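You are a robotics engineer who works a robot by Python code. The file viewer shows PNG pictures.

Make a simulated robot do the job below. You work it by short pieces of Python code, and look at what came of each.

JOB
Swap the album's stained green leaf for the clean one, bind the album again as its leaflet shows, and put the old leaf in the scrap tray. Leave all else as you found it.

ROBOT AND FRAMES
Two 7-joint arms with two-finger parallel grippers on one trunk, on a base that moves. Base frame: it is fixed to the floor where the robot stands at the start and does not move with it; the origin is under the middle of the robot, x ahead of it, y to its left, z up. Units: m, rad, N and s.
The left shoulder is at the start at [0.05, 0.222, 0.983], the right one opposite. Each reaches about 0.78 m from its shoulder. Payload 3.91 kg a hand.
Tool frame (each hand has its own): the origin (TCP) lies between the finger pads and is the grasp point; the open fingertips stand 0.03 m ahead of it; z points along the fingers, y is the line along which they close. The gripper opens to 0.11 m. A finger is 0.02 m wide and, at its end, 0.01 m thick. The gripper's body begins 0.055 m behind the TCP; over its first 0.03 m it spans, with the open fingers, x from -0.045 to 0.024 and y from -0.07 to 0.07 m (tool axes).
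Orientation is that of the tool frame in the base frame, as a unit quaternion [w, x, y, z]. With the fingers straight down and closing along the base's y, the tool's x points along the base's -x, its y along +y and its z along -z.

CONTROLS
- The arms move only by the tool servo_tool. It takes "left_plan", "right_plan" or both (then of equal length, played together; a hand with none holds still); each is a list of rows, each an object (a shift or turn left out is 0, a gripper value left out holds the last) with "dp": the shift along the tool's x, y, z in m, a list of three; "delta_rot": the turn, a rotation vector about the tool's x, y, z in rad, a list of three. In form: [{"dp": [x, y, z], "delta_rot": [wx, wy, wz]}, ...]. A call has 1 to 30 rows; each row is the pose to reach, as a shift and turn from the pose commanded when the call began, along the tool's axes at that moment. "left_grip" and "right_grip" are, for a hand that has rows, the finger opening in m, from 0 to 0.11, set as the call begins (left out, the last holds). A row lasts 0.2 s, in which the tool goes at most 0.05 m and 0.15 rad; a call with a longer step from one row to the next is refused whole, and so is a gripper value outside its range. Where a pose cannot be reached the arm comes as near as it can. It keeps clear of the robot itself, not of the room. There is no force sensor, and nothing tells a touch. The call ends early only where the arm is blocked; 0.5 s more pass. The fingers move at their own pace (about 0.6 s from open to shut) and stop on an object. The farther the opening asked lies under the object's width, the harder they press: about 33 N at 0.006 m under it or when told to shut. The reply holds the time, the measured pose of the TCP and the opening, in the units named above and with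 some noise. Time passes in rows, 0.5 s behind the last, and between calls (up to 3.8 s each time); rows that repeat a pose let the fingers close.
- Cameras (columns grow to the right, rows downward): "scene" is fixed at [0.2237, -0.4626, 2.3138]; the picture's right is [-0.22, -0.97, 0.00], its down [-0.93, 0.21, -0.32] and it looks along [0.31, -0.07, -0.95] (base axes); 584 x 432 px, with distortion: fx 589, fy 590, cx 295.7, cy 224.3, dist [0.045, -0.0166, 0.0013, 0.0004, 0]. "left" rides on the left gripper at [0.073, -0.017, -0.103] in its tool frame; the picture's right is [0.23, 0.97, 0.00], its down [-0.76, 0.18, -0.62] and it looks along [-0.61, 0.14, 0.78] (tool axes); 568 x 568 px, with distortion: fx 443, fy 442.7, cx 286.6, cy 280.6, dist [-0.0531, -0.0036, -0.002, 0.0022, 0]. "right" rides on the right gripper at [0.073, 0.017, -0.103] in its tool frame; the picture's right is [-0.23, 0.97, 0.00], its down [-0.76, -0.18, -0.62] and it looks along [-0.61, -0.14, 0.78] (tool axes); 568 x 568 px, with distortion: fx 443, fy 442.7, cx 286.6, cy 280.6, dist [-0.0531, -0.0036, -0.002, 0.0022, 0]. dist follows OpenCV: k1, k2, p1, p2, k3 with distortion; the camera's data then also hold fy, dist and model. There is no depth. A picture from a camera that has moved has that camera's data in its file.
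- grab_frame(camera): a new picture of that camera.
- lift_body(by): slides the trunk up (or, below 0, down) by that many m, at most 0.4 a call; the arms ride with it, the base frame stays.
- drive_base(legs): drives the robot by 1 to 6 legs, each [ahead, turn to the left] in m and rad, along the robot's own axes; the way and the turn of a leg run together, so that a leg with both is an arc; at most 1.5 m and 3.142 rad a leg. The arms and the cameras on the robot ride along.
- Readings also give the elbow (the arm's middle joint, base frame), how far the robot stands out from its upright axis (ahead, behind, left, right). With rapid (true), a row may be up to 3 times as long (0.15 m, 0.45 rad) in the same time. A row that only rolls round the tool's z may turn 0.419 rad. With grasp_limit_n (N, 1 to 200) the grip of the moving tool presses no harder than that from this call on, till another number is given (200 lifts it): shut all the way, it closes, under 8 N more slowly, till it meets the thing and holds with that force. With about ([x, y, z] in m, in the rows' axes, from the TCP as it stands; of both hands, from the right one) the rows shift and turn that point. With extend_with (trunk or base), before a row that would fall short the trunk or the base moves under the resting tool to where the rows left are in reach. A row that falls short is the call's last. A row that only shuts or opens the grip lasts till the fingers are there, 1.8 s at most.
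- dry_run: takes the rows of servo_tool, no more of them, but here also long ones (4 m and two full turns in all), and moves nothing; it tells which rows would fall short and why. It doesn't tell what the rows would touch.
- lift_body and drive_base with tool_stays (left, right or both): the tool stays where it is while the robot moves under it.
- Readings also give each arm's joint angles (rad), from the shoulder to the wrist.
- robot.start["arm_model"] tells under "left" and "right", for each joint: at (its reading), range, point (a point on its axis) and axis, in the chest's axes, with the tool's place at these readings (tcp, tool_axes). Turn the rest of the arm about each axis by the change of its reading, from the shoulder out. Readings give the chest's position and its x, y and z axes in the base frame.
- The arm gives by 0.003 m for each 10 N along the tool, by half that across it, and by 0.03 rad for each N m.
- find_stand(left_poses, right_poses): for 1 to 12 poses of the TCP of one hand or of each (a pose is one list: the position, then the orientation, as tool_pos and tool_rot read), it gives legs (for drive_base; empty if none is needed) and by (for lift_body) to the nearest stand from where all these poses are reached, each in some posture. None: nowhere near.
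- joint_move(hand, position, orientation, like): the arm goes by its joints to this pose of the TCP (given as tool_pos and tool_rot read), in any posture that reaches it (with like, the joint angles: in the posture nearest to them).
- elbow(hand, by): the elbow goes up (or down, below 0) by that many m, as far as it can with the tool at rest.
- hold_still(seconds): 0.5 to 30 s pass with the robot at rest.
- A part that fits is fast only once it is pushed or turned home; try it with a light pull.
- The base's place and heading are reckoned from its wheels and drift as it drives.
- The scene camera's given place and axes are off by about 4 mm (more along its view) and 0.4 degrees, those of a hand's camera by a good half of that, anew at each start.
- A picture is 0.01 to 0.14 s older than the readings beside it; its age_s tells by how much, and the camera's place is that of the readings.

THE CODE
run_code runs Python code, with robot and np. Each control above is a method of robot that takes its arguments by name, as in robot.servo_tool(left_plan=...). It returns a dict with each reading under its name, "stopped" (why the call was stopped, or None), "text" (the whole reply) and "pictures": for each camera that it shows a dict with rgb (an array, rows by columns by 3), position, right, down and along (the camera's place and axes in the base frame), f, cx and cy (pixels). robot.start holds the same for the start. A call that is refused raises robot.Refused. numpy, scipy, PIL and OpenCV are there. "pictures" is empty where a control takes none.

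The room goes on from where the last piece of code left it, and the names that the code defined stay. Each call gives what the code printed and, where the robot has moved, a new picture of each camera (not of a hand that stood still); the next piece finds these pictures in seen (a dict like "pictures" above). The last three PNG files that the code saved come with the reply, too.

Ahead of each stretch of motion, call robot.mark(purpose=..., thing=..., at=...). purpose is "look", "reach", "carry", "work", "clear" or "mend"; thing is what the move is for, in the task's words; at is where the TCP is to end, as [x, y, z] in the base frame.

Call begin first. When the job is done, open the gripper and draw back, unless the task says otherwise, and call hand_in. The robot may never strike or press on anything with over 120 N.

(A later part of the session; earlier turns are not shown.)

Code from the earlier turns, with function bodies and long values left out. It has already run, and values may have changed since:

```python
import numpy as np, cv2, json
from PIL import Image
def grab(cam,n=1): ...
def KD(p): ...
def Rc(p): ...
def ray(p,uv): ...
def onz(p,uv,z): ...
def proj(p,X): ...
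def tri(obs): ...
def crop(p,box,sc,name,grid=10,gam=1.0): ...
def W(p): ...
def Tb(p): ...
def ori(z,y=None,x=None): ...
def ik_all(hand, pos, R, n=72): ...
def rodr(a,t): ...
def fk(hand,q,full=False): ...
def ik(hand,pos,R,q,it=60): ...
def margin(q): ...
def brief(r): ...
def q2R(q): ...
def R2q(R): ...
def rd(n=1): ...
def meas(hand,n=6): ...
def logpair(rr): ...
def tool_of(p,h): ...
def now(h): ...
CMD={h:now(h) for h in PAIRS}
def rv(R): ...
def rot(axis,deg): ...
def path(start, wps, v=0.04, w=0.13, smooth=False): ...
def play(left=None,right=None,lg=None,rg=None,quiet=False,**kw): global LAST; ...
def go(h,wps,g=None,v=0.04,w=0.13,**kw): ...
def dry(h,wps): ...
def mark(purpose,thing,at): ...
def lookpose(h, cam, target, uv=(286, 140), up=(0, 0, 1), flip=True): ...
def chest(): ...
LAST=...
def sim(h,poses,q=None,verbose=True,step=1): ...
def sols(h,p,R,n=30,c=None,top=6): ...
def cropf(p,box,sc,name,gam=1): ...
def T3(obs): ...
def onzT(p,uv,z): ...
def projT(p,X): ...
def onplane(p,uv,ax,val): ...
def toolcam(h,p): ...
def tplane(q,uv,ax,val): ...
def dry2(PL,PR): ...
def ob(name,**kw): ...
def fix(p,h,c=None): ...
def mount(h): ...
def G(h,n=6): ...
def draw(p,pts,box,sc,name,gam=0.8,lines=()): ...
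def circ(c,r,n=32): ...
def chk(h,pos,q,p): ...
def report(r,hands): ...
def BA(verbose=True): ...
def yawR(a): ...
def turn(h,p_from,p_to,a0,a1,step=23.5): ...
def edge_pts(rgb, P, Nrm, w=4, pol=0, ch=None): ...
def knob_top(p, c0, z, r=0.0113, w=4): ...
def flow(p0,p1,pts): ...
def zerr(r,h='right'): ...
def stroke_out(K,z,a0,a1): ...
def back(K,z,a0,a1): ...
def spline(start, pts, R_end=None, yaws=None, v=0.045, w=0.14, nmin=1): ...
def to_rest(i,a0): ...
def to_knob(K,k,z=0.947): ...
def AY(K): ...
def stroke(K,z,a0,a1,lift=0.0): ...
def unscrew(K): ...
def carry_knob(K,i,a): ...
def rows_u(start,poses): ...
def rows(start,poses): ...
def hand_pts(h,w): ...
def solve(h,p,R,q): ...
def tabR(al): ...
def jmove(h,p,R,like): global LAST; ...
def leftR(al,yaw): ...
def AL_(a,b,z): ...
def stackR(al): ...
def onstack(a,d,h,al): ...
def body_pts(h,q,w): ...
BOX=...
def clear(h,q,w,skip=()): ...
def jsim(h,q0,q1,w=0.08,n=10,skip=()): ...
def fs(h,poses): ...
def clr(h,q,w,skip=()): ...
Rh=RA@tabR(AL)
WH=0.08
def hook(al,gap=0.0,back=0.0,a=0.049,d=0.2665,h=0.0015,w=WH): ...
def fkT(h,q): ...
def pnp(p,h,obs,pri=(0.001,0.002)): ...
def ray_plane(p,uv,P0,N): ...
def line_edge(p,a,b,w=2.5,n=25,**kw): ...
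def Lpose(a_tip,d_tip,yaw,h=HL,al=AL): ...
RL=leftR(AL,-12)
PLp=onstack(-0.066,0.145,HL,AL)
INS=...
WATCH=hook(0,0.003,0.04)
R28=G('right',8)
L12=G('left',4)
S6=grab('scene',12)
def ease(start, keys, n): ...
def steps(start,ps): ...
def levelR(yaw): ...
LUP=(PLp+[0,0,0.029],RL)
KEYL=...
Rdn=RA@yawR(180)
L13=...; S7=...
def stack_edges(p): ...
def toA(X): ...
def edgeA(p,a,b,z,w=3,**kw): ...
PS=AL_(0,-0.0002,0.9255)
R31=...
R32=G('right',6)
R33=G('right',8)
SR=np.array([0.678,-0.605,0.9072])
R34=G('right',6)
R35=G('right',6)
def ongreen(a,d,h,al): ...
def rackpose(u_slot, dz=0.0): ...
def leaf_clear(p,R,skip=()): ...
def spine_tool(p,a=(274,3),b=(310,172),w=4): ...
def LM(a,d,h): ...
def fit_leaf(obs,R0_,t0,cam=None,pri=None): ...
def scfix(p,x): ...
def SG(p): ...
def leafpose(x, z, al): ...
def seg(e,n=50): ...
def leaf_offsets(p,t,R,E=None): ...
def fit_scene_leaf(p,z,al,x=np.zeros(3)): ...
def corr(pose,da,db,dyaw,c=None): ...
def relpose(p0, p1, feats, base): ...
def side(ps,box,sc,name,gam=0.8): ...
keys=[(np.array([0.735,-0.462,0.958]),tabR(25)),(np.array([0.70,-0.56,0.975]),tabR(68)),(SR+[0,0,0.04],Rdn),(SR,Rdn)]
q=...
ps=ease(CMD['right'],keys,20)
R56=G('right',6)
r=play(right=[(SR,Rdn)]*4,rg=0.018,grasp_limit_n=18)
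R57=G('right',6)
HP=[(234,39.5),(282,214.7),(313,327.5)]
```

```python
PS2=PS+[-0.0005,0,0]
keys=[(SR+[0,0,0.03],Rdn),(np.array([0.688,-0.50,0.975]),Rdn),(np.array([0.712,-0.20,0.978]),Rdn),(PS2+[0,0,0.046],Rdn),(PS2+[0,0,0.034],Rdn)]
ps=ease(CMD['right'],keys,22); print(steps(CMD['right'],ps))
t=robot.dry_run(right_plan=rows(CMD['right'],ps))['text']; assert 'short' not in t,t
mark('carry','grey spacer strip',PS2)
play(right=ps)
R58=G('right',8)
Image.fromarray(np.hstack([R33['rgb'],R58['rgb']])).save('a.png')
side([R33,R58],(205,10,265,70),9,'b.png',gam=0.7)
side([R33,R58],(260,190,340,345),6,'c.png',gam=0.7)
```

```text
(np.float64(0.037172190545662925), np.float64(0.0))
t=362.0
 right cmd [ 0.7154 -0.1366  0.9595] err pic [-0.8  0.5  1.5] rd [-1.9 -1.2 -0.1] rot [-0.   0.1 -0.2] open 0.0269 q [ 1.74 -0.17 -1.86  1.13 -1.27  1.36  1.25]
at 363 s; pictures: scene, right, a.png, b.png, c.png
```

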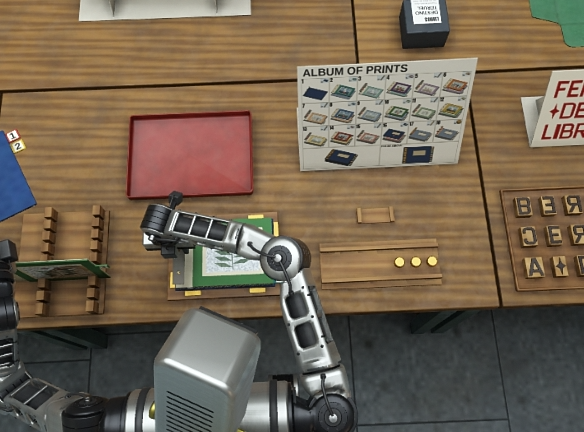

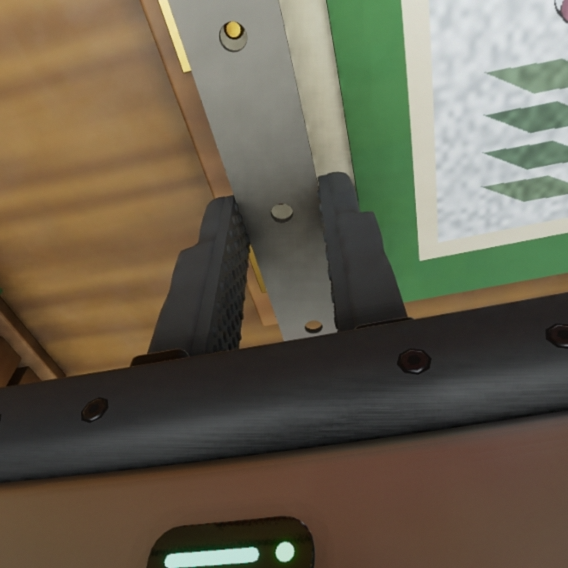

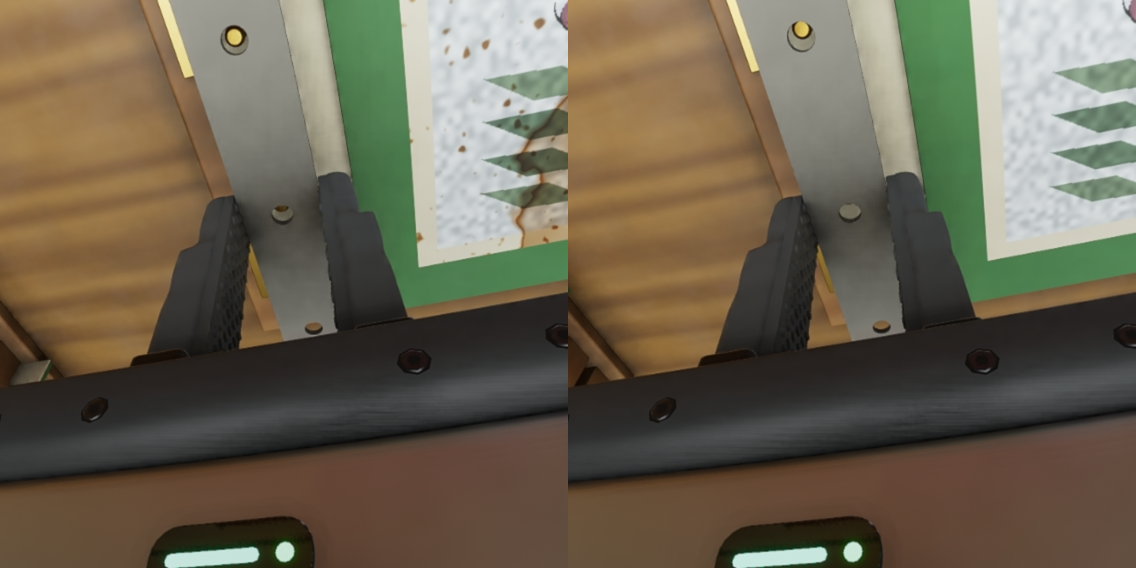

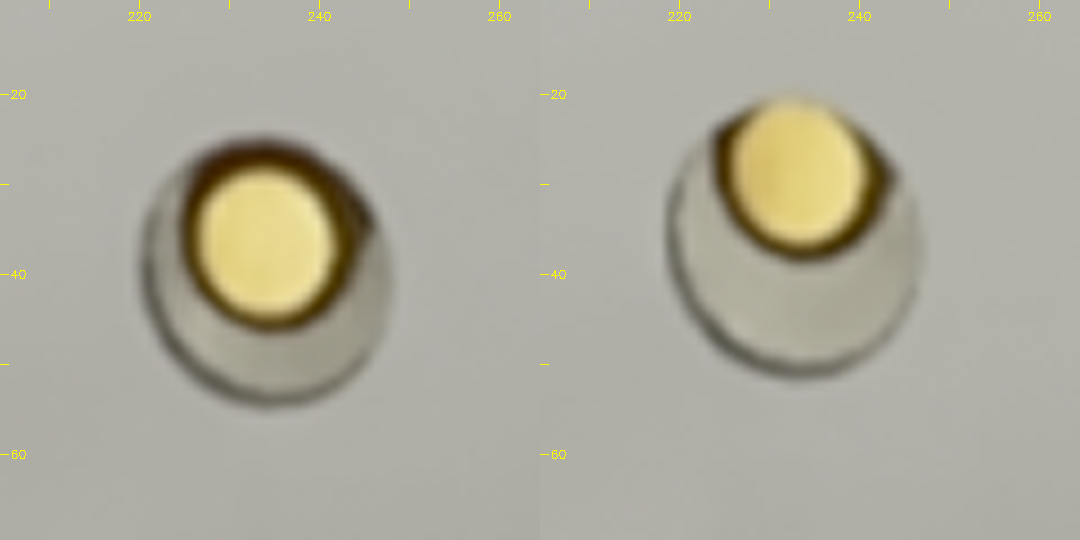

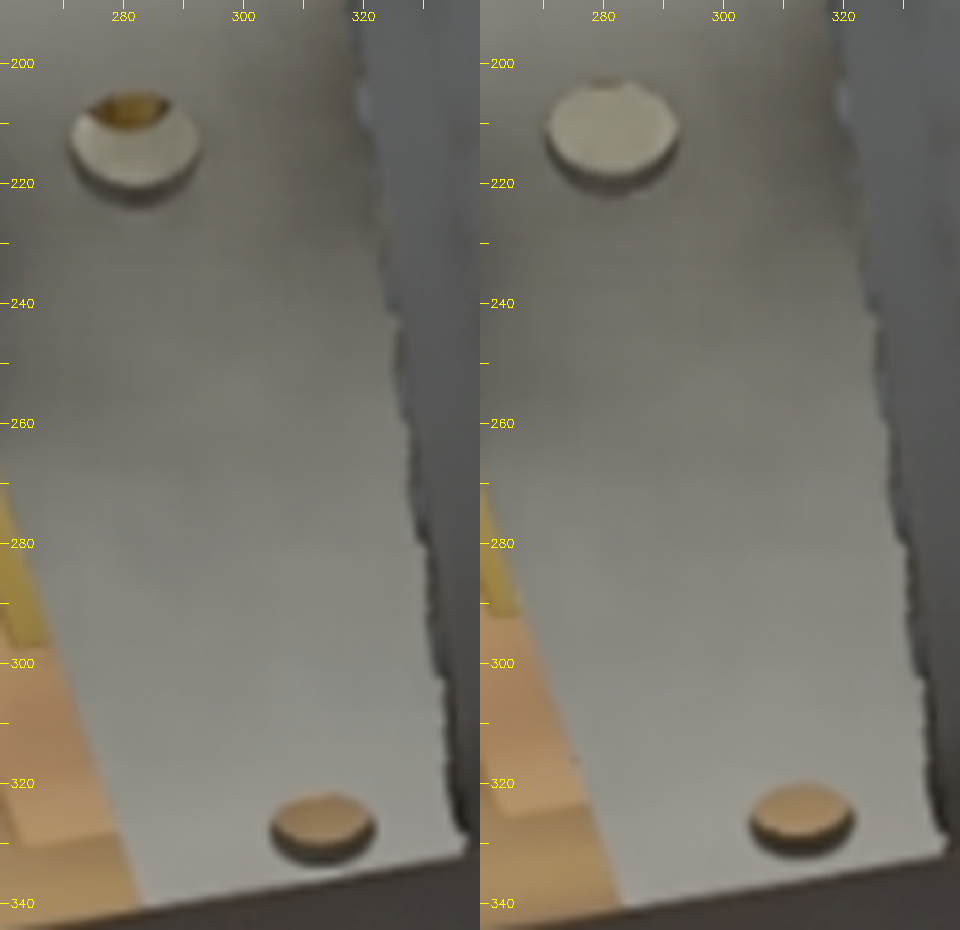

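```python
PS3=PS2+[0.0009,0.0,0]
r=play(right=ease(CMD['right'],[(PS3+[0,0,0.029],Rdn),(PS3+[0,0,0.018],Rdn)],7))
R59=G('right',8)
Image.fromarray(np.hstack([R32['rgb'],R59['rgb']])).save('a.png')
side([R58,R59],(205,10,265,70),9,'b.png',gam=0.7)
side([R58,R59],(260,190,340,345),6,'c.png',gam=0.7)
```

```text
t=367.0
 right cmd [ 0.7163 -0.1366  0.9435] err pic [-1.1  0.2  1.2] rd [ 0.7 -0.6  1.6] rot [-0.   0.2 -0.2] open 0.0269 q [ 1.71 -0.18 -1.88  1.12 -1.29  1.34  1.25]
at 368 s; pictures: scene, right, a.png, b.png, c.png
```

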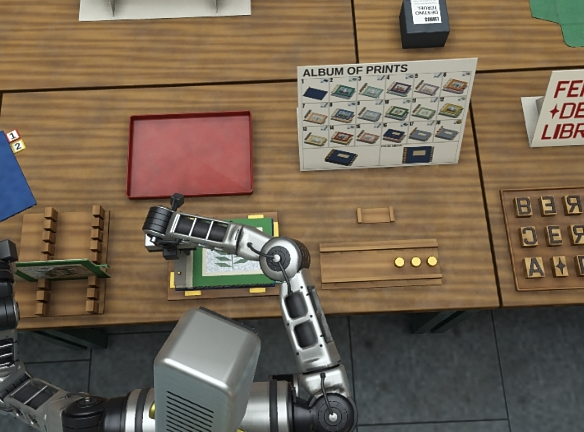

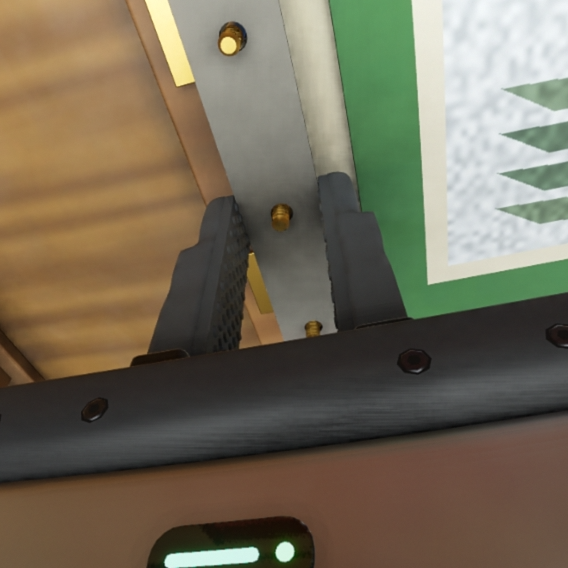

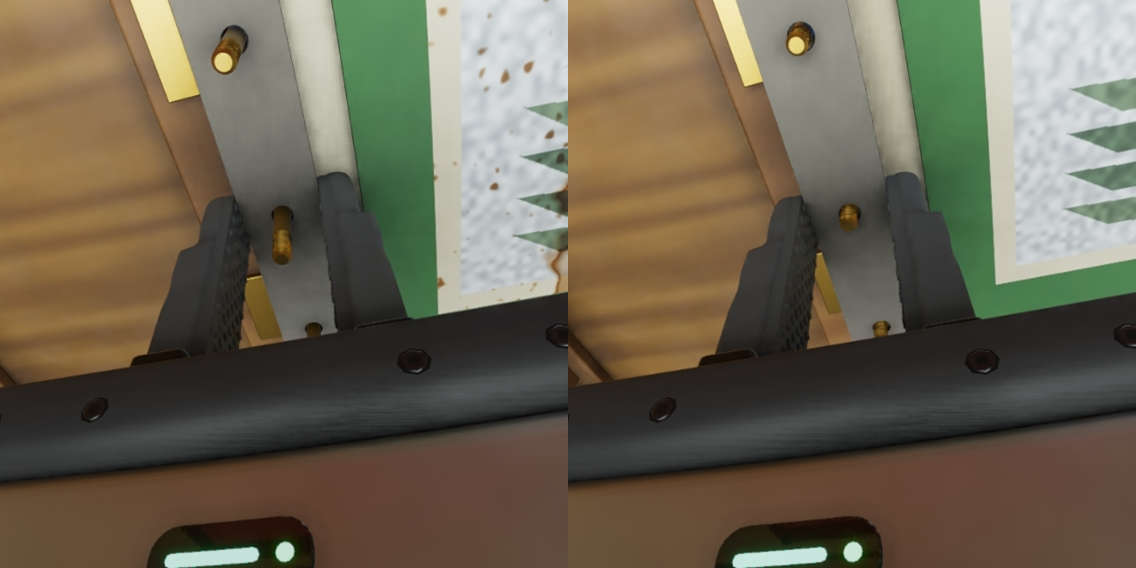

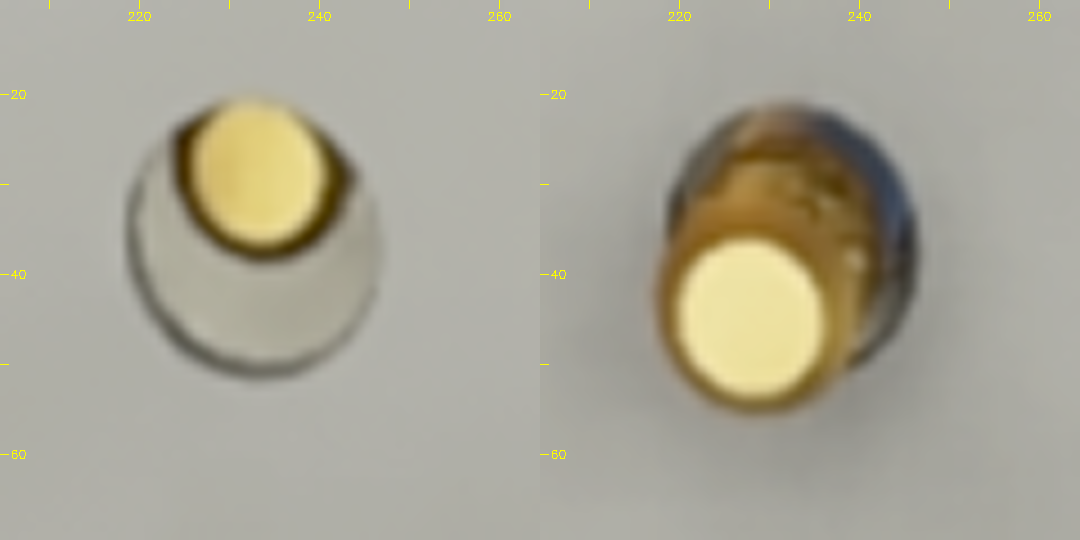

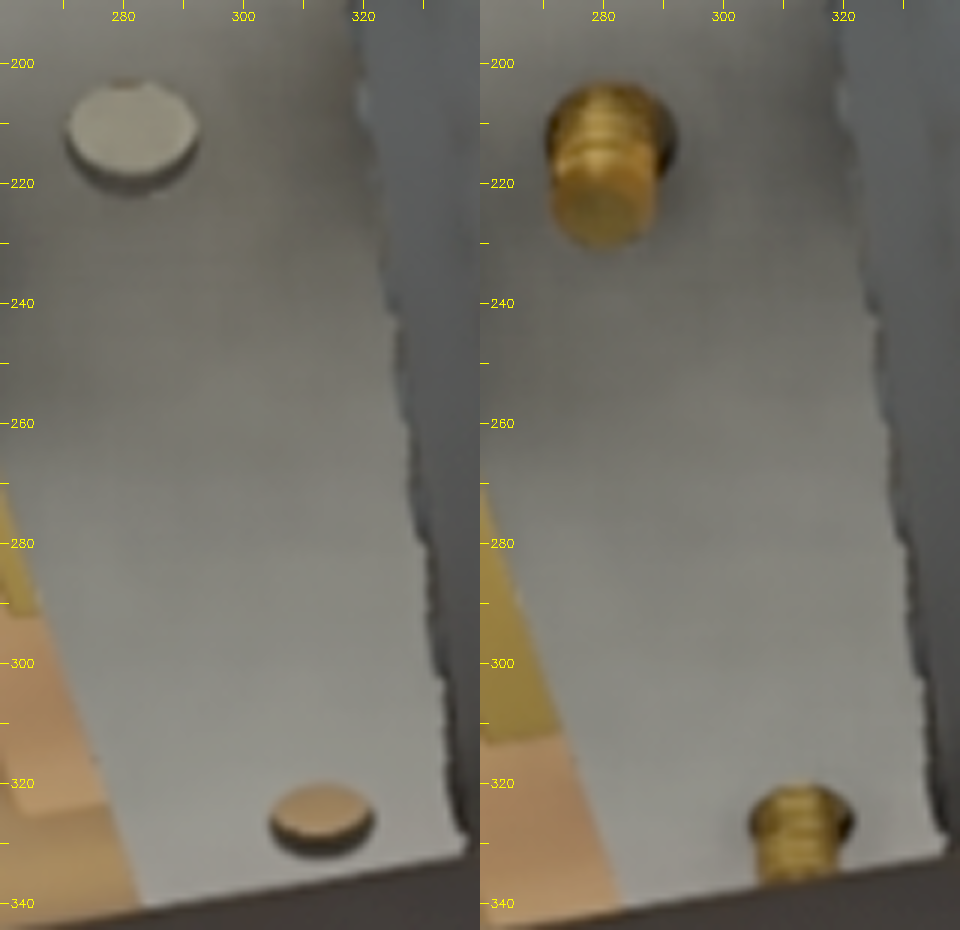

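```python
PS4=PS3+[0.0002,0.0003,0]
r=play(right=ease(CMD['right'],[(PS4,Rdn)],5))
mark('clear','grey spacer strip',PS4+[0,0,0.05])
r=play(right=[(PS4,Rdn)]*2,rg=0.0315)
R60=G('right',6)
Image.fromarray(np.hstack([R31['rgb'],R60['rgb']])).save('a.png')
print(WATCH,Rh,WH,LUP,KEYL,PLp,RL)
print([(p.round(4),np.degrees(np.arctan2(R[1,2],R[0,2])).round(1)) for p,R in INS])
L20=G('left',8); print(stack_edges(L20),stack_edges(L12),stack_edges(L13))
Image.fromarray(np.hstack([L12['rgb'],L20['rgb']])).save('b.png')
```

```text
t=371.7
 right cmd [ 0.7165 -0.1363  0.9255] err pic [-0.6 -0.5  1. ] rd [ 0.  -0.3 -0.4] rot [-0.   0.2 -0.2] open 0.0269 q [ 1.68 -0.18 -1.9   1.1  -1.31  1.31  1.25]
t=372.7
 right cmd [ 0.7165 -0.1363  0.9255] err pic [-0.3 -0.7  1.5] rd [ 0.2 -0.9 -0.3] rot [-0.1  0.3 -0.1] open 0.0309 q [ 1.68 -0.18 -1.9   1.1  -1.31  1.31  1.25]
[ 0.7663 -0.4322  0.9432] [[ 1.      0.0007 -0.0048]
 [ 0.0049 -0.1392  0.9903]
 [ 0.     -0.9903 -0.1392]] 0.08 (array([ 0.6505, -0.2647,  0.9603]), array([[ 0.2032, -0.0007,  0.9791],
       [ 0.9696,  0.1392, -0.2011],
       [-0.1361,  0.9903,  0.0289]])) [(array([ 0.6525, -0.2627,  0.9863]), array([[ 0.203 , -0.0139,  0.9791],
       [ 0.9791, -0.0105, -0.2031],
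       [ 0.0131,  0.9998,  0.0115]])), (array([ 0.675, -0.235,  1.09 ]), array([[ 0.203 , -0.0139,  0.9791],
       [ 0.9791, -0.0105, -0.2031],
       [ 0.0131,  0.9998,  0.0115]])), (array([ 0.715, -0.08 ,  1.225]), array([[ 0.0821, -0.0125,  0.9965],
       [ 0.9965, -0.0121, -0.0823],
       [ 0.0131,  0.9998,  0.0115]])), (array([0.7 , 0.17, 1.25]), array([[-0.2637, -0.0076,  0.9646],
       [ 0.9645, -0.0156,  0.2635],
       [ 0.0131,  0.9998,  0.0115]]))] [ 0.6505 -0.2647  0.9313] [[ 0.2032 -0.0007  0.9791]
 [ 0.9696  0.1392 -0.2011]
 [-0.1361  0.9903  0.0289]]
[(array([ 0.6052, -0.2485,  0.929 ]), np.float64(-28.5)), (array([ 0.6163, -0.2543,  0.9298]), np.float64(-24.5)), (array([ 0.6274, -0.2594,  0.9305]), np.float64(-20.0)), (array([ 0.6387, -0.2625,  0.9309]), np.float64(-15.6)), (array([ 0.6505, -0.2647,  0.9313]), np.float64(-11.6))]
[array([368.91, 293.83]), array([465.27, 360.94]), array([401.76, 316.54])] [array([367.5 , 292.61]), array([466.  , 359.99]), array([401.02, 316.57])] [array([368.83, 293.39]), array([465.23, 361.18]), array([401.63, 316.74])]
at 375 s; pictures: scene, right, a.png, b.png
```

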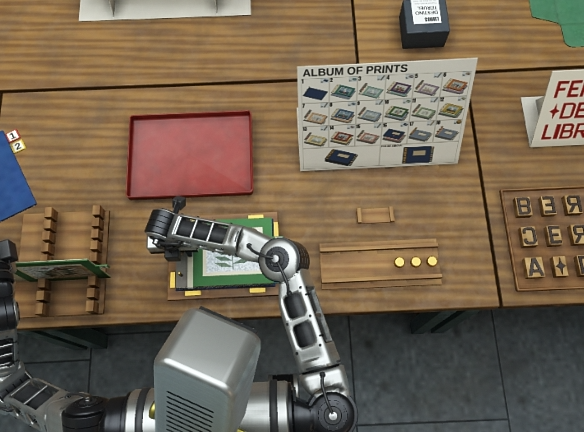

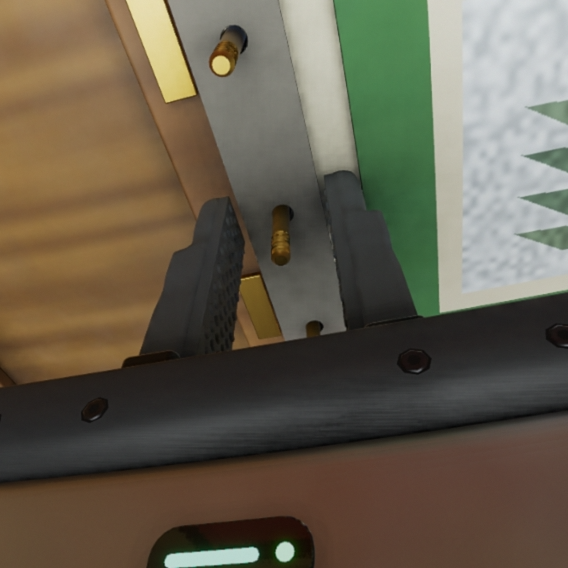

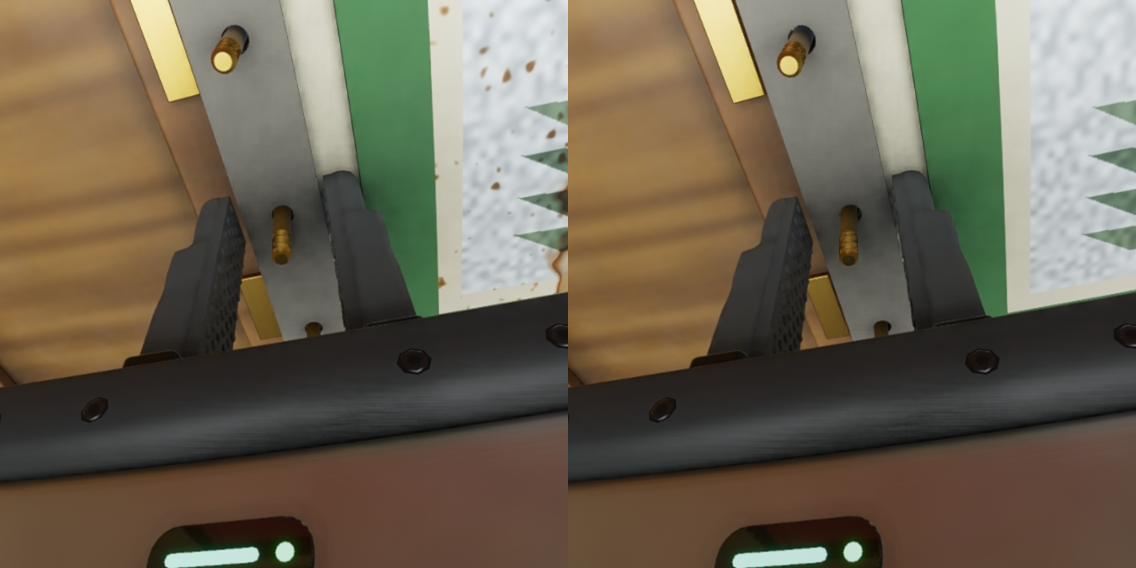

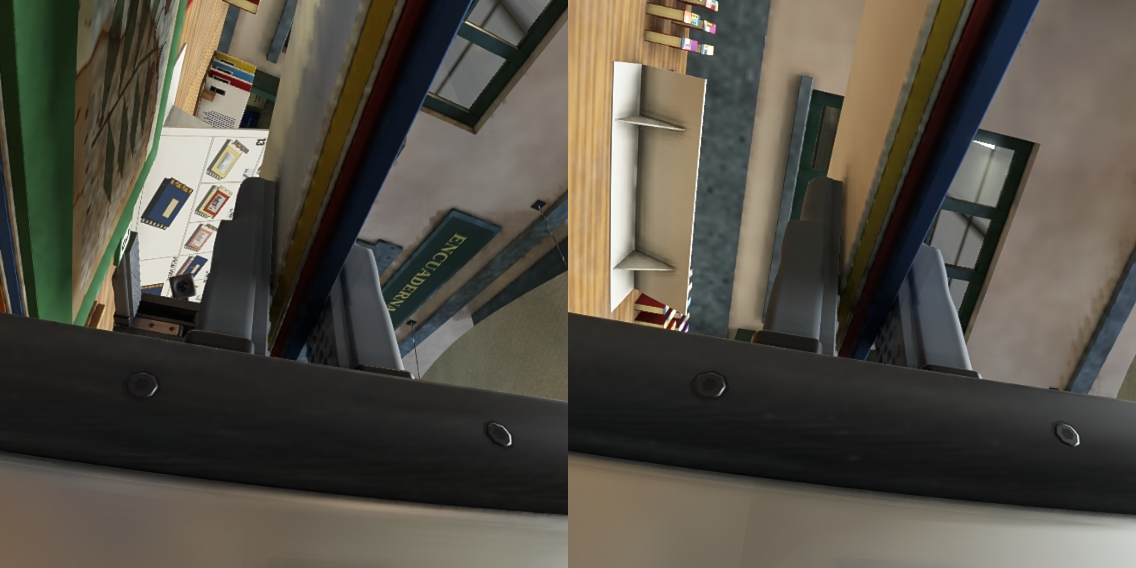

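```python
PK=np.array([onstack(a,d,h,8.0) for a in np.linspace(-0.089,0.089,7) for d in np.linspace(-0.005,0.27,9) for h in (0,0.016)])
PKT=(PK-PLp)@RL
kr=[(PS4+[0,0,0.04],Rdn),(np.array([0.725,-0.22,0.99]),tabR(80)),(np.array([0.755,-0.38,0.985]),tabR(42)),(np.array([0.7663,-0.43,0.958]),tabR(15)),(WATCH,Rh)]
PR=ease(CMD['right'],kr,22)
HOV=(PLp+[0,0,0.037],RL)
kl=[KEYL[2],KEYL[1],(PLp+[.002,.002,.07],levelR(-12)),(PLp+[0,0,0.047],RL),HOV]
PL=[CMD['left']]*10+ease(CMD['left'],kl,34)
print(steps(CMD['right'],PR),steps(CMD['left'],PL))
q=np.array(LAST['right_joint angles']);ql=np.array(LAST['left_joint angles'])
for i in range(len(PL)):
    p,R=PR[min(i,len(PR)-1)]; q,e=solve('right',p,R,q); ql,el=solve('left',*PL[i],ql)
    X=body_pts('right',q,0.08); P=np.array([x for x,r in X]); rr=np.array([r for x,r in X])
    Y=PL[i][0]+PKT@PL[i][1].T
    print(i,p.round(3),'%.4f %.4f'%(e,el),q.round(2),clear('right',q,0.032),'pack gap %.3f'%(np.linalg.norm(P[:,None]-Y[None],axis=2)-rr[:,None]).min(),'low %.3f'%Y[:,2].min())
```

```text
(np.float64(0.03364473582195444), np.float64(0.10960076144206346)) (np.float64(0.03277748573418248), np.float64(0.06044036644430437))
0 [ 0.717 -0.136  0.932] 0.0000 0.0000 [ 1.69 -0.18 -1.89  1.11 -1.31  1.32  1.25] album 0.003 pack gap 0.166 low 1.235
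1 [ 0.717 -0.136  0.95 ] 0.0000 0.0000 [ 1.72 -0.17 -1.87  1.12 -1.29  1.35  1.25] posts 0.012 pack gap 0.158 low 1.235
2 [ 0.717 -0.137  0.968] 0.0000 0.0000 [ 1.75 -0.17 -1.85  1.13 -1.27  1.37  1.25] posts 0.018 pack gap 0.154 low 1.235
3 [ 0.718 -0.15   0.978] 0.0000 0.0000 [ 1.77 -0.1  -1.84  1.2  -1.27  1.36  1.25] posts 0.024 pack gap 0.169 low 1.235
4 [ 0.721 -0.182  0.986] 0.0000 0.0000 [ 1.79  0.05 -1.82  1.35 -1.27  1.31  1.25] posts 0.037 pack gap 0.210 low 1.235
5 [ 0.724 -0.215  0.99 ] 0.0000 0.0000 [ 1.79  0.2  -1.81  1.47 -1.28  1.25  1.23] album 0.057 pack gap 0.255 low 1.235
6 [ 0.728 -0.239  0.99 ] 0.0000 0.0000 [ 1.78  0.31 -1.8   1.55 -1.28  1.2   1.19] album 0.056 pack gap 0.291 low 1.235
7 [ 0.731 -0.262  0.99 ] 0.0000 0.0000 [ 1.75  0.42 -1.78  1.6  -1.28  1.15  1.13] album 0.054 pack gap 0.318 low 1.235
8 [ 0.735 -0.284  0.989] 0.0000 0.0000 [ 1.73  0.53 -1.76  1.64 -1.26  1.11  1.06] album 0.053 pack gap 0.345 low 1.235
9 [ 0.739 -0.305  0.989] 0.0000 0.0000 [ 1.69  0.62 -1.74  1.67 -1.23  1.08  0.97] album 0.051 pack gap 0.371 low 1.235
10 [ 0.743 -0.325  0.988] 0.0000 0.0000 [ 1.64  0.71 -1.7   1.67 -1.18  1.05  0.86] album 0.050 pack gap 0.392 low 1.235
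11 [ 0.747 -0.344  0.987] 0.0000 0.0000 [ 1.59  0.79 -1.66  1.66 -1.11  1.02  0.74] album 0.049 pack gap 0.404 low 1.235
12 [ 0.751 -0.361  0.986] 0.0000 0.0001 [ 1.53  0.85 -1.62  1.64 -1.03  1.01  0.62] album 0.048 pack gap 0.412 low 1.235
13 [ 0.754 -0.377  0.985] 0.0000 0.0002 [ 1.46  0.9  -1.57  1.61 -0.94  1.    0.49] album 0.047 pack gap 0.415 low 1.235
14 [ 0.757 -0.391  0.983] 0.0000 0.0000 [ 1.39  0.94 -1.52  1.57 -0.83  1.01  0.35] album 0.045 pack gap 0.415 low 1.235
15 [ 0.761 -0.405  0.978] 0.0000 0.0000 [ 1.31  0.96 -1.46  1.51 -0.72  1.03  0.21] album 0.042 pack gap 0.413 low 1.234
16 [ 0.764 -0.418  0.972] 0.0000 0.0000 [ 1.22  0.96 -1.41  1.43 -0.6   1.07  0.07] album 0.038 pack gap 0.410 low 1.233
17 [ 0.766 -0.427  0.964] 0.0000 0.0000 [ 1.14  0.95 -1.36  1.36 -0.49  1.12 -0.06] album 0.035 pack gap 0.404 low 1.232
18 [ 0.766 -0.43   0.957] 0.0000 0.0000 [ 1.08  0.93 -1.33  1.3  -0.41  1.16 -0.15] album 0.031 pack gap 0.394 low 1.230
19 [ 0.766 -0.432  0.95 ] 0.0000 0.0000 [ 1.03  0.91 -1.3   1.25 -0.36  1.2  -0.21] rest 0.025 pack gap 0.383 low 1.228
20 [ 0.766 -0.432  0.945] 0.0000 0.0000 [ 1.01  0.89 -1.29  1.22 -0.33  1.22 -0.24] rest 0.018 pack gap 0.370 low 1.226
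21 [ 0.766 -0.432  0.943] 0.0000 0.0000 [ 1.    0.89 -1.29  1.21 -0.32  1.23 -0.25] rest 0.016 pack gap 0.355 low 1.223
22 [ 0.766 -0.432  0.943] 0.0000 0.0000 [ 1.    0.89 -1.29  1.21 -0.32  1.23 -0.25] rest 0.016 pack gap 0.339 low 1.220
23 [ 0.766 -0.432  0.943] 0.0000 0.0005 [ 1.    0.89 -1.29  1.21 -0.32  1.23 -0.25] rest 0.016 pack gap 0.323 low 1.217
24 [ 0.766 -0.432  0.943] 0.0000 0.0003 [ 1.    0.89 -1.29  1.21 -0.32  1.23 -0.25] rest 0.016 pack gap 0.308 low 1.214
25 [ 0.766 -0.432  0.943] 0.0000 0.0000 [ 1.    0.89 -1.29  1.21 -0.32  1.23 -0.25] rest 0.016 pack gap 0.293 low 1.210
26 [ 0.766 -0.432  0.943] 0.0000 0.0000 [ 1.    0.89 -1.29  1.21 -0.32  1.23 -0.25] rest 0.016 pack gap 0.276 low 1.204
27 [ 0.766 -0.432  0.943] 0.0000 0.0000 [ 1.    0.89 -1.29  1.21 -0.32  1.23 -0.25] rest 0.016 pack gap 0.256 low 1.193
28 [ 0.766 -0.432  0.943] 0.0000 0.0000 [ 1.    0.89 -1.29  1.21 -0.32  1.23 -0.25] rest 0.016 pack gap 0.233 low 1.180
29 [ 0.766 -0.432  0.943] 0.0000 0.0000 [ 1.    0.89 -1.29  1.21 -0.32  1.23 -0.25] rest 0.016 pack gap 0.208 low 1.164
30 [ 0.766 -0.432  0.943] 0.0000 0.0000 [ 1.    0.89 -1.29  1.21 -0.32  1.23 -0.25] rest 0.016 pack gap 0.183 low 1.146
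31 [ 0.766 -0.432  0.943] 0.0000 0.0000 [ 1.    0.89 -1.29  1.21 -0.32  1.23 -0.25] rest 0.016 pack gap 0.157 low 1.127
32 [ 0.766 -0.432  0.943] 0.0000 0.0000 [ 1.    0.89 -1.29  1.21 -0.32  1.23 -0.25] rest 0.016 pack gap 0.131 low 1.106
33 [ 0.766 -0.432  0.943] 0.0000 0.0000 [ 1.    0.89 -1.29  1.21 -0.32  1.23 -0.25] rest 0.016 pack gap 0.107 low 1.086
34 [ 0.766 -0.432  0.943] 0.0000 0.0000 [ 1.    0.89 -1.29  1.21 -0.32  1.23 -0.25] rest 0.016 pack gap 0.083 low 1.063
35 [ 0.766 -0.432  0.943] 0.0000 0.0000 [ 1.    0.89 -1.29  1.21 -0.32  1.23 -0.25] rest 0.016 pack gap 0.051 low 1.033
36 [ 0.766 -0.432  0.943] 0.0000 0.0000 [ 1.    0.89 -1.29  1.21 -0.32  1.23 -0.25] rest 0.016 pack gap 0.021 low 1.004
37 [ 0.766 -0.432  0.943] 0.0000 0.0000 [ 1.    0.89 -1.29  1.21 -0.32  1.23 -0.25] rest 0.016 pack gap 0.009 low 0.985
38 [ 0.766 -0.432  0.943] 0.0000 0.0000 [ 1.    0.89 -1.29  1.21 -0.32  1.23 -0.25] rest 0.016 pack gap 0.008 low 0.973
39 [ 0.766 -0.432  0.943] 0.0000 0.0000 [ 1.    0.89 -1.29  1.21 -0.32  1.23 -0.25] rest 0.016 pack gap 0.006 low 0.960
40 [ 0.766 -0.432  0.943] 0.0000 0.0002 [ 1.    0.89 -1.29  1.21 -0.32  1.23 -0.25] rest 0.016 pack gap 0.006 low 0.950
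41 [ 0.766 -0.432  0.943] 0.0000 0.0001 [ 1.    0.89 -1.29  1.21 -0.32  1.23 -0.25] rest 0.016 pack gap 0.008 low 0.943
42 [ 0.766 -0.432  0.943] 0.0000 0.0001 [ 1.    0.89 -1.29  1.21 -0.32  1.23 -0.25] rest 0.016 pack gap 0.008 low 0.937
43 [ 0.766 -0.432  0.943] 0.0000 0.0000 [ 1.    0.89 -1.29  1.21 -0.32  1.23 -0.25] rest 0.016 pack gap 0.008 low 0.935
at 375 s; pictures: none, as the robot has not moved
```

```python
UP=(PS4+[0,0,0.045],Rdn)
PR0=ease(CMD['right'],[UP],4)
WB=(WATCH-Rh[:,2]*0.02,Rh)
kr=[(np.array([0.725,-0.22,0.992]),tabR(80)),(np.array([0.755,-0.39,0.99]),tabR(42)),(np.array([0.7663,-0.447,0.962]),tabR(15)),WB]
PR=ease(UP,kr,18); PR+= [WB]*7+ease(WB,[(WATCH,Rh)],5)
PL=ease(CMD['left'],kl,30)
print(steps(UP,PR),steps(CMD['left'],PL))
q=np.array(LAST['right_joint angles']);ql=np.array(LAST['left_joint angles'])
for i in range(len(PL)):
    p,R=PR[min(i,len(PR)-1)]; q,e=solve('right',p,R,q); ql,el=solve('left',*PL[i],ql)
    X=body_pts('right',q,0.08); P=np.array([x for x,r in X]); rr=np.array([r for x,r in X])
    Y=PL[i][0]+PKT@PL[i][1].T
    print(i,p.round(3),PL[i][0].round(3),'%.4f %.4f'%(e,el),clear('right',q,0.08),clear('left',ql,0.012),'pack gap %.3f'%(np.linalg.norm(P[:,None]-Y[None],axis=2)-rr[:,None]).min(),'low %.3f'%Y[:,2].min())
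```

```text
(np.float64(0.030832581897772233), np.float64(0.12636201903978259)) (np.float64(0.03700262792176061), np.float64(0.06843769089814039))
0 [ 0.717 -0.141  0.972] [0.7   0.168 1.25 ] 0.0000 0.0000 posts 0.037 rack 0.143 pack gap 0.156 low 1.235
1 [ 0.718 -0.155  0.977] [0.701 0.162 1.25 ] 0.0000 0.0001 posts 0.030 rack 0.142 pack gap 0.168 low 1.235
2 [ 0.72  -0.178  0.984] [0.703 0.152 1.25 ] 0.0000 0.0002 posts 0.033 rack 0.139 pack gap 0.187 low 1.235
3 [ 0.724 -0.208  0.991] [0.705 0.138 1.25 ] 0.0000 0.0000 posts 0.046 rack 0.136 pack gap 0.212 low 1.235
4 [ 0.727 -0.237  0.992] [0.707 0.12  1.249] 0.0000 0.0000 album 0.053 rack 0.131 pack gap 0.236 low 1.234
5 [ 0.732 -0.265  0.992] [0.709 0.099 1.248] 0.0000 0.0000 album 0.049 rack 0.124 pack gap 0.255 low 1.233
6 [ 0.736 -0.291  0.992] [0.711 0.076 1.246] 0.0000 0.0000 album 0.046 rack 0.116 pack gap 0.263 low 1.232
7 [ 0.741 -0.317  0.991] [0.713 0.053 1.244] 0.0000 0.0000 album 0.042 rack 0.108 pack gap 0.272 low 1.230
8 [ 0.745 -0.341  0.991] [0.714 0.03  1.242] 0.0000 0.0000 album 0.039 rack 0.098 pack gap 0.279 low 1.227
9 [ 0.75  -0.363  0.991] [0.714 0.008 1.239] 0.0000 0.0000 album 0.037 rack 0.089 pack gap 0.283 low 1.225
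10 [ 0.754 -0.384  0.99 ] [ 0.715 -0.015  1.236] 0.0000 0.0000 album 0.035 rack 0.080 pack gap 0.281 low 1.222
11 [ 0.757 -0.402  0.989] [ 0.715 -0.036  1.233] 0.0000 0.0004 album 0.037 rack 0.072 pack gap 0.278 low 1.218
12 [ 0.761 -0.419  0.983] [ 0.715 -0.058  1.229] 0.0000 0.0004 album 0.039 rack 0.065 pack gap 0.277 low 1.214
13 [ 0.764 -0.435  0.974] [ 0.715 -0.08   1.225] 0.0000 0.0000 album 0.041 rack 0.058 pack gap 0.274 low 1.210
14 [ 0.766 -0.445  0.965] [ 0.714 -0.102  1.218] 0.0000 0.0000 album 0.042 rack 0.051 pack gap 0.268 low 1.204
15 [ 0.766 -0.45   0.956] [ 0.711 -0.125  1.206] 0.0000 0.0000 rest 0.032 rack 0.043 pack gap 0.254 low 1.192
16 [ 0.766 -0.452  0.948] [ 0.706 -0.148  1.191] 0.0000 0.0000 rest 0.022 rack 0.036 pack gap 0.233 low 1.176
17 [ 0.766 -0.452  0.946] [ 0.7   -0.17   1.172] 0.0001 0.0000 rest 0.018 rack 0.029 pack gap 0.207 low 1.157
18 [ 0.766 -0.452  0.946] [ 0.693 -0.192  1.15 ] 0.0001 0.0000 rest 0.018 rack 0.027 pack gap 0.177 low 1.136
19 [ 0.766 -0.452  0.946] [ 0.686 -0.211  1.128] 0.0001 0.0000 rest 0.018 rack 0.031 pack gap 0.147 low 1.113
20 [ 0.766 -0.452  0.946] [ 0.679 -0.227  1.104] 0.0001 0.0000 rest 0.018 rack 0.039 pack gap 0.119 low 1.090
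21 [ 0.766 -0.452  0.946] [ 0.672 -0.24   1.08 ] 0.0001 0.0000 rest 0.018 table 0.046 pack gap 0.091 low 1.065
22 [ 0.766 -0.452  0.946] [ 0.663 -0.252  1.046] 0.0001 0.0000 rest 0.018 table 0.055 pack gap 0.057 low 1.031
23 [ 0.766 -0.452  0.946] [ 0.655 -0.261  1.013] 0.0001 0.0000 rest 0.018 album 0.062 pack gap 0.032 low 0.999
24 [ 0.766 -0.452  0.946] [ 0.652 -0.263  0.997] 0.0001 0.0000 rest 0.018 album 0.047 pack gap 0.028 low 0.983
25 [ 0.766 -0.45   0.946] [ 0.651 -0.264  0.99 ] 0.0000 0.0000 rest 0.018 album 0.041 pack gap 0.024 low 0.967
26 [ 0.766 -0.445  0.945] [ 0.651 -0.265  0.985] 0.0000 0.0000 rest 0.017 album 0.036 pack gap 0.019 low 0.953
27 [ 0.766 -0.44   0.944] [ 0.651 -0.265  0.979] 0.0000 0.0001 rest 0.017 album 0.032 pack gap 0.015 low 0.945
28 [ 0.766 -0.435  0.944] [ 0.651 -0.265  0.971] 0.0000 0.0001 rest 0.016 album 0.028 pack gap 0.010 low 0.938
29 [ 0.766 -0.432  0.943] [ 0.651 -0.265  0.968] 0.0000 0.0000 rest 0.016 album 0.027 pack gap 0.008 low 0.935
at 375 s; pictures: none, as the robot has not moved
```

```python
sim('left',PL,step=3)
Image.fromarray(np.hstack([S6['rgb'],S7['rgb']])).resize((1752,648),Image.BICUBIC).save('a.png')
print(robot.dry_run(left_plan=rows(CMD['left'],PL))['text'][:600])
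```

```text
0 [0.7   0.168 1.25 ] e0.0000 [ 0.4   0.86  0.41  2.35  0.5  -1.32 -1.13] elbow [0.4 0.2 1. ]
3 [0.705 0.138 1.25 ] e0.0000 [ 0.46  0.86  0.31  2.39  0.48 -1.34 -1.08] elbow [0.41 0.2  1.  ]
6 [0.711 0.076 1.246] e0.0000 [ 0.58  0.83  0.1   2.45  0.43 -1.4  -1.  ] elbow [0.44 0.19 1.  ]
9 [0.714 0.008 1.239] e0.0000 [ 0.72  0.73 -0.15  2.5   0.32 -1.47 -0.94] elbow [0.48 0.17 1.01]
12 [ 0.715 -0.058  1.229] e0.0004 [ 0.82  0.6  -0.39  2.51  0.17 -1.54 -0.89] elbow [0.51 0.14 1.  ]
15 [ 0.711 -0.125  1.206] e0.0000 [ 0.84  0.45 -0.62  2.5  -0.04 -1.57 -0.85] elbow [0.53 0.09 0.99]
18 [ 0.693 -0.192  1.15 ] e0.0000 [ 0.72  0.33 -0.91  2.48 -0.35 -1.52 -0.77] elbow [0.52 0.06 0.95]
21 [ 0.672 -0.24   1.08 ] e0.0000 [ 0.57  0.29 -1.15  2.38 -0.67 -1.43 -0.64] elbow [0.48 0.04 0.92]
24 [ 0.652 -0.263  0.997] e0.0000 [ 0.42  0.31 -1.32  2.22 -0.95 -1.32 -0.41] elbow [0.44 0.05 0.9 ]
27 [ 0.651 -0.265  0.979] e0.0001 [ 0.37  0.32 -1.32  2.16 -1.03 -1.26 -0.21] elbow [0.42 0.05 0.89]
29 [ 0.651 -0.265  0.968] e0.0000 [ 0.36  0.33 -1.33  2.14 -1.05 -1.25 -0.18] elbow [0.42 0.05 0.89]
left hand would fall short: row 18, 19, 20, 21, 22, 23, 24, 25, 26, 27, 28, 29, 30 (row 18: the arm would meet the other arm; short by 0.02 m and 0.017 rad; another posture of the arm reaches the last pose; with extend_with the robot looks for a place from which the rows are in reach)
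at 377 s; pictures: scene, a.png
```

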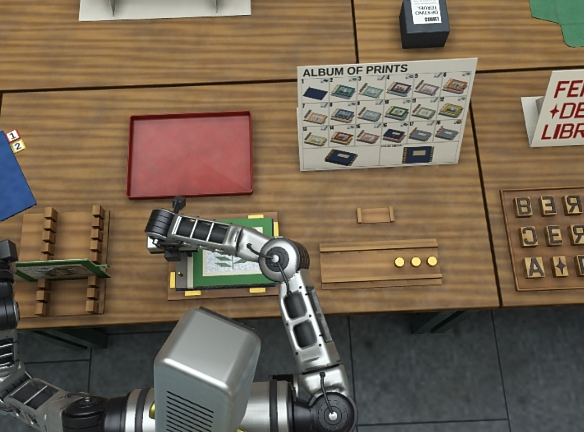

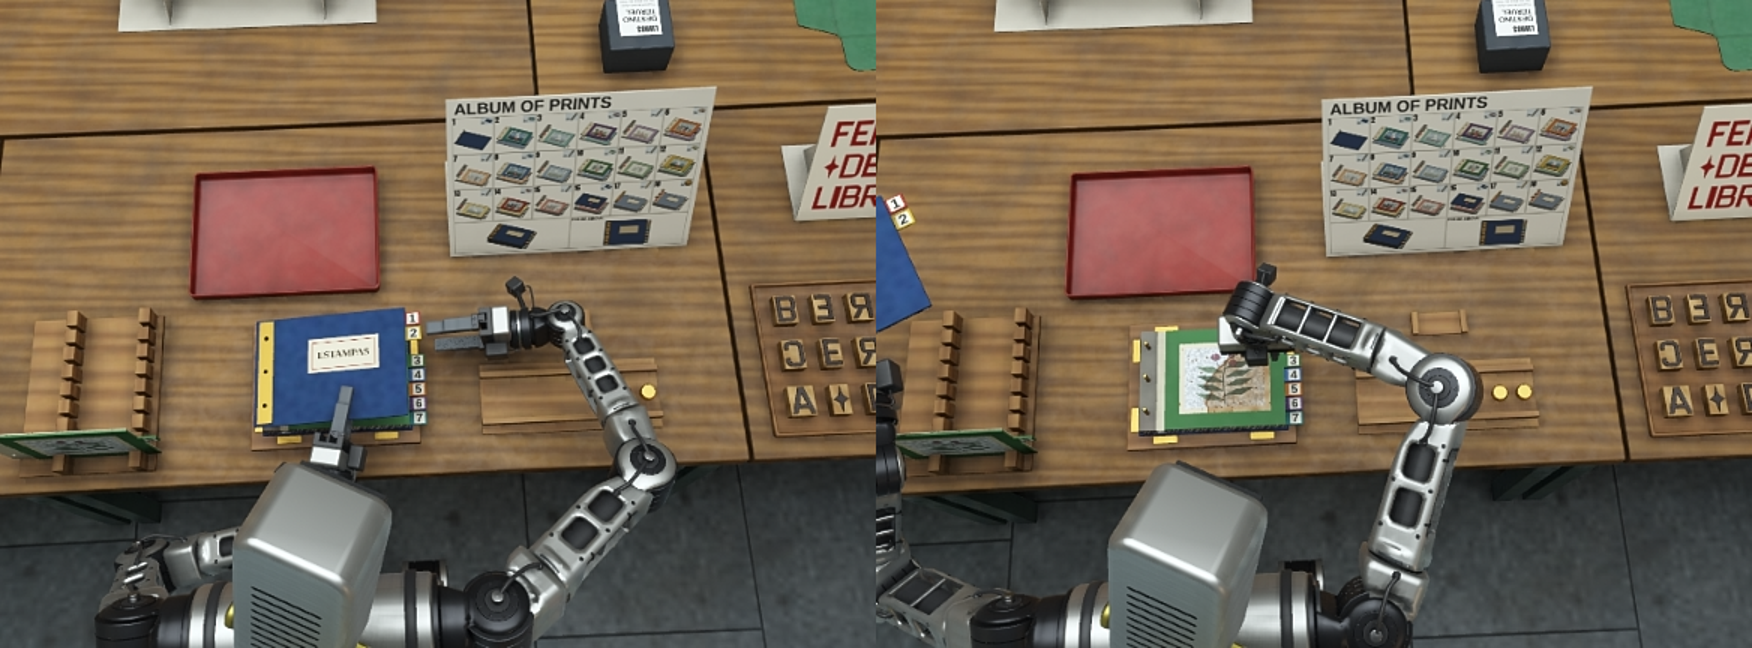

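```python
play(right=PR0,quiet=True)
ok=dry2(PL,PR); assert ok
mark('carry','upper leaves with cover and bar',HOV[0])
r=play(left=PL,right=PR,rg=0.08)
S20=grab('scene',24); R61=G('right',8); L21=G('left',8)
print(stack_edges(L21)); print(r['left_elbow'],r['chest position'])
side([S6,S20],(162,200,290,300),6,'a.png')
Image.fromarray(np.vstack([np.hstack([R28['rgb'],R61['rgb']]),np.hstack([L12['rgb'],L21['rgb']])])).save('b.png')
```

```text
every row is in reach
t=387.4
 left cmd [ 0.6505 -0.2647  0.9683] err pic [ 0.4 -0.3 -1.9] rd [ 1.1  0.5 -1.4] rot [-0.4  0.6 -0. ] open 0.0124 q [ 0.32  0.32 -1.3   2.14 -1.06 -1.22 -0.19]
 right cmd [ 0.7663 -0.4322  0.9432] err pic [-0.2 -0.8  0.5] rd [-1.  -1.2  0.1] rot [-0.1 -0.1  0.1] open 0.0798 q [ 0.99  0.88 -1.28  1.2  -0.33  1.23 -0.26]
[array([367.72, 292.4 ]), array([466.39, 359.14]), array([401.26, 316.47])]
[0.4158, -0.0275, 0.895] [0.2224, -0.2952, 1.1623]
at 394 s; pictures: scene, right, left, a.png, b.png
```

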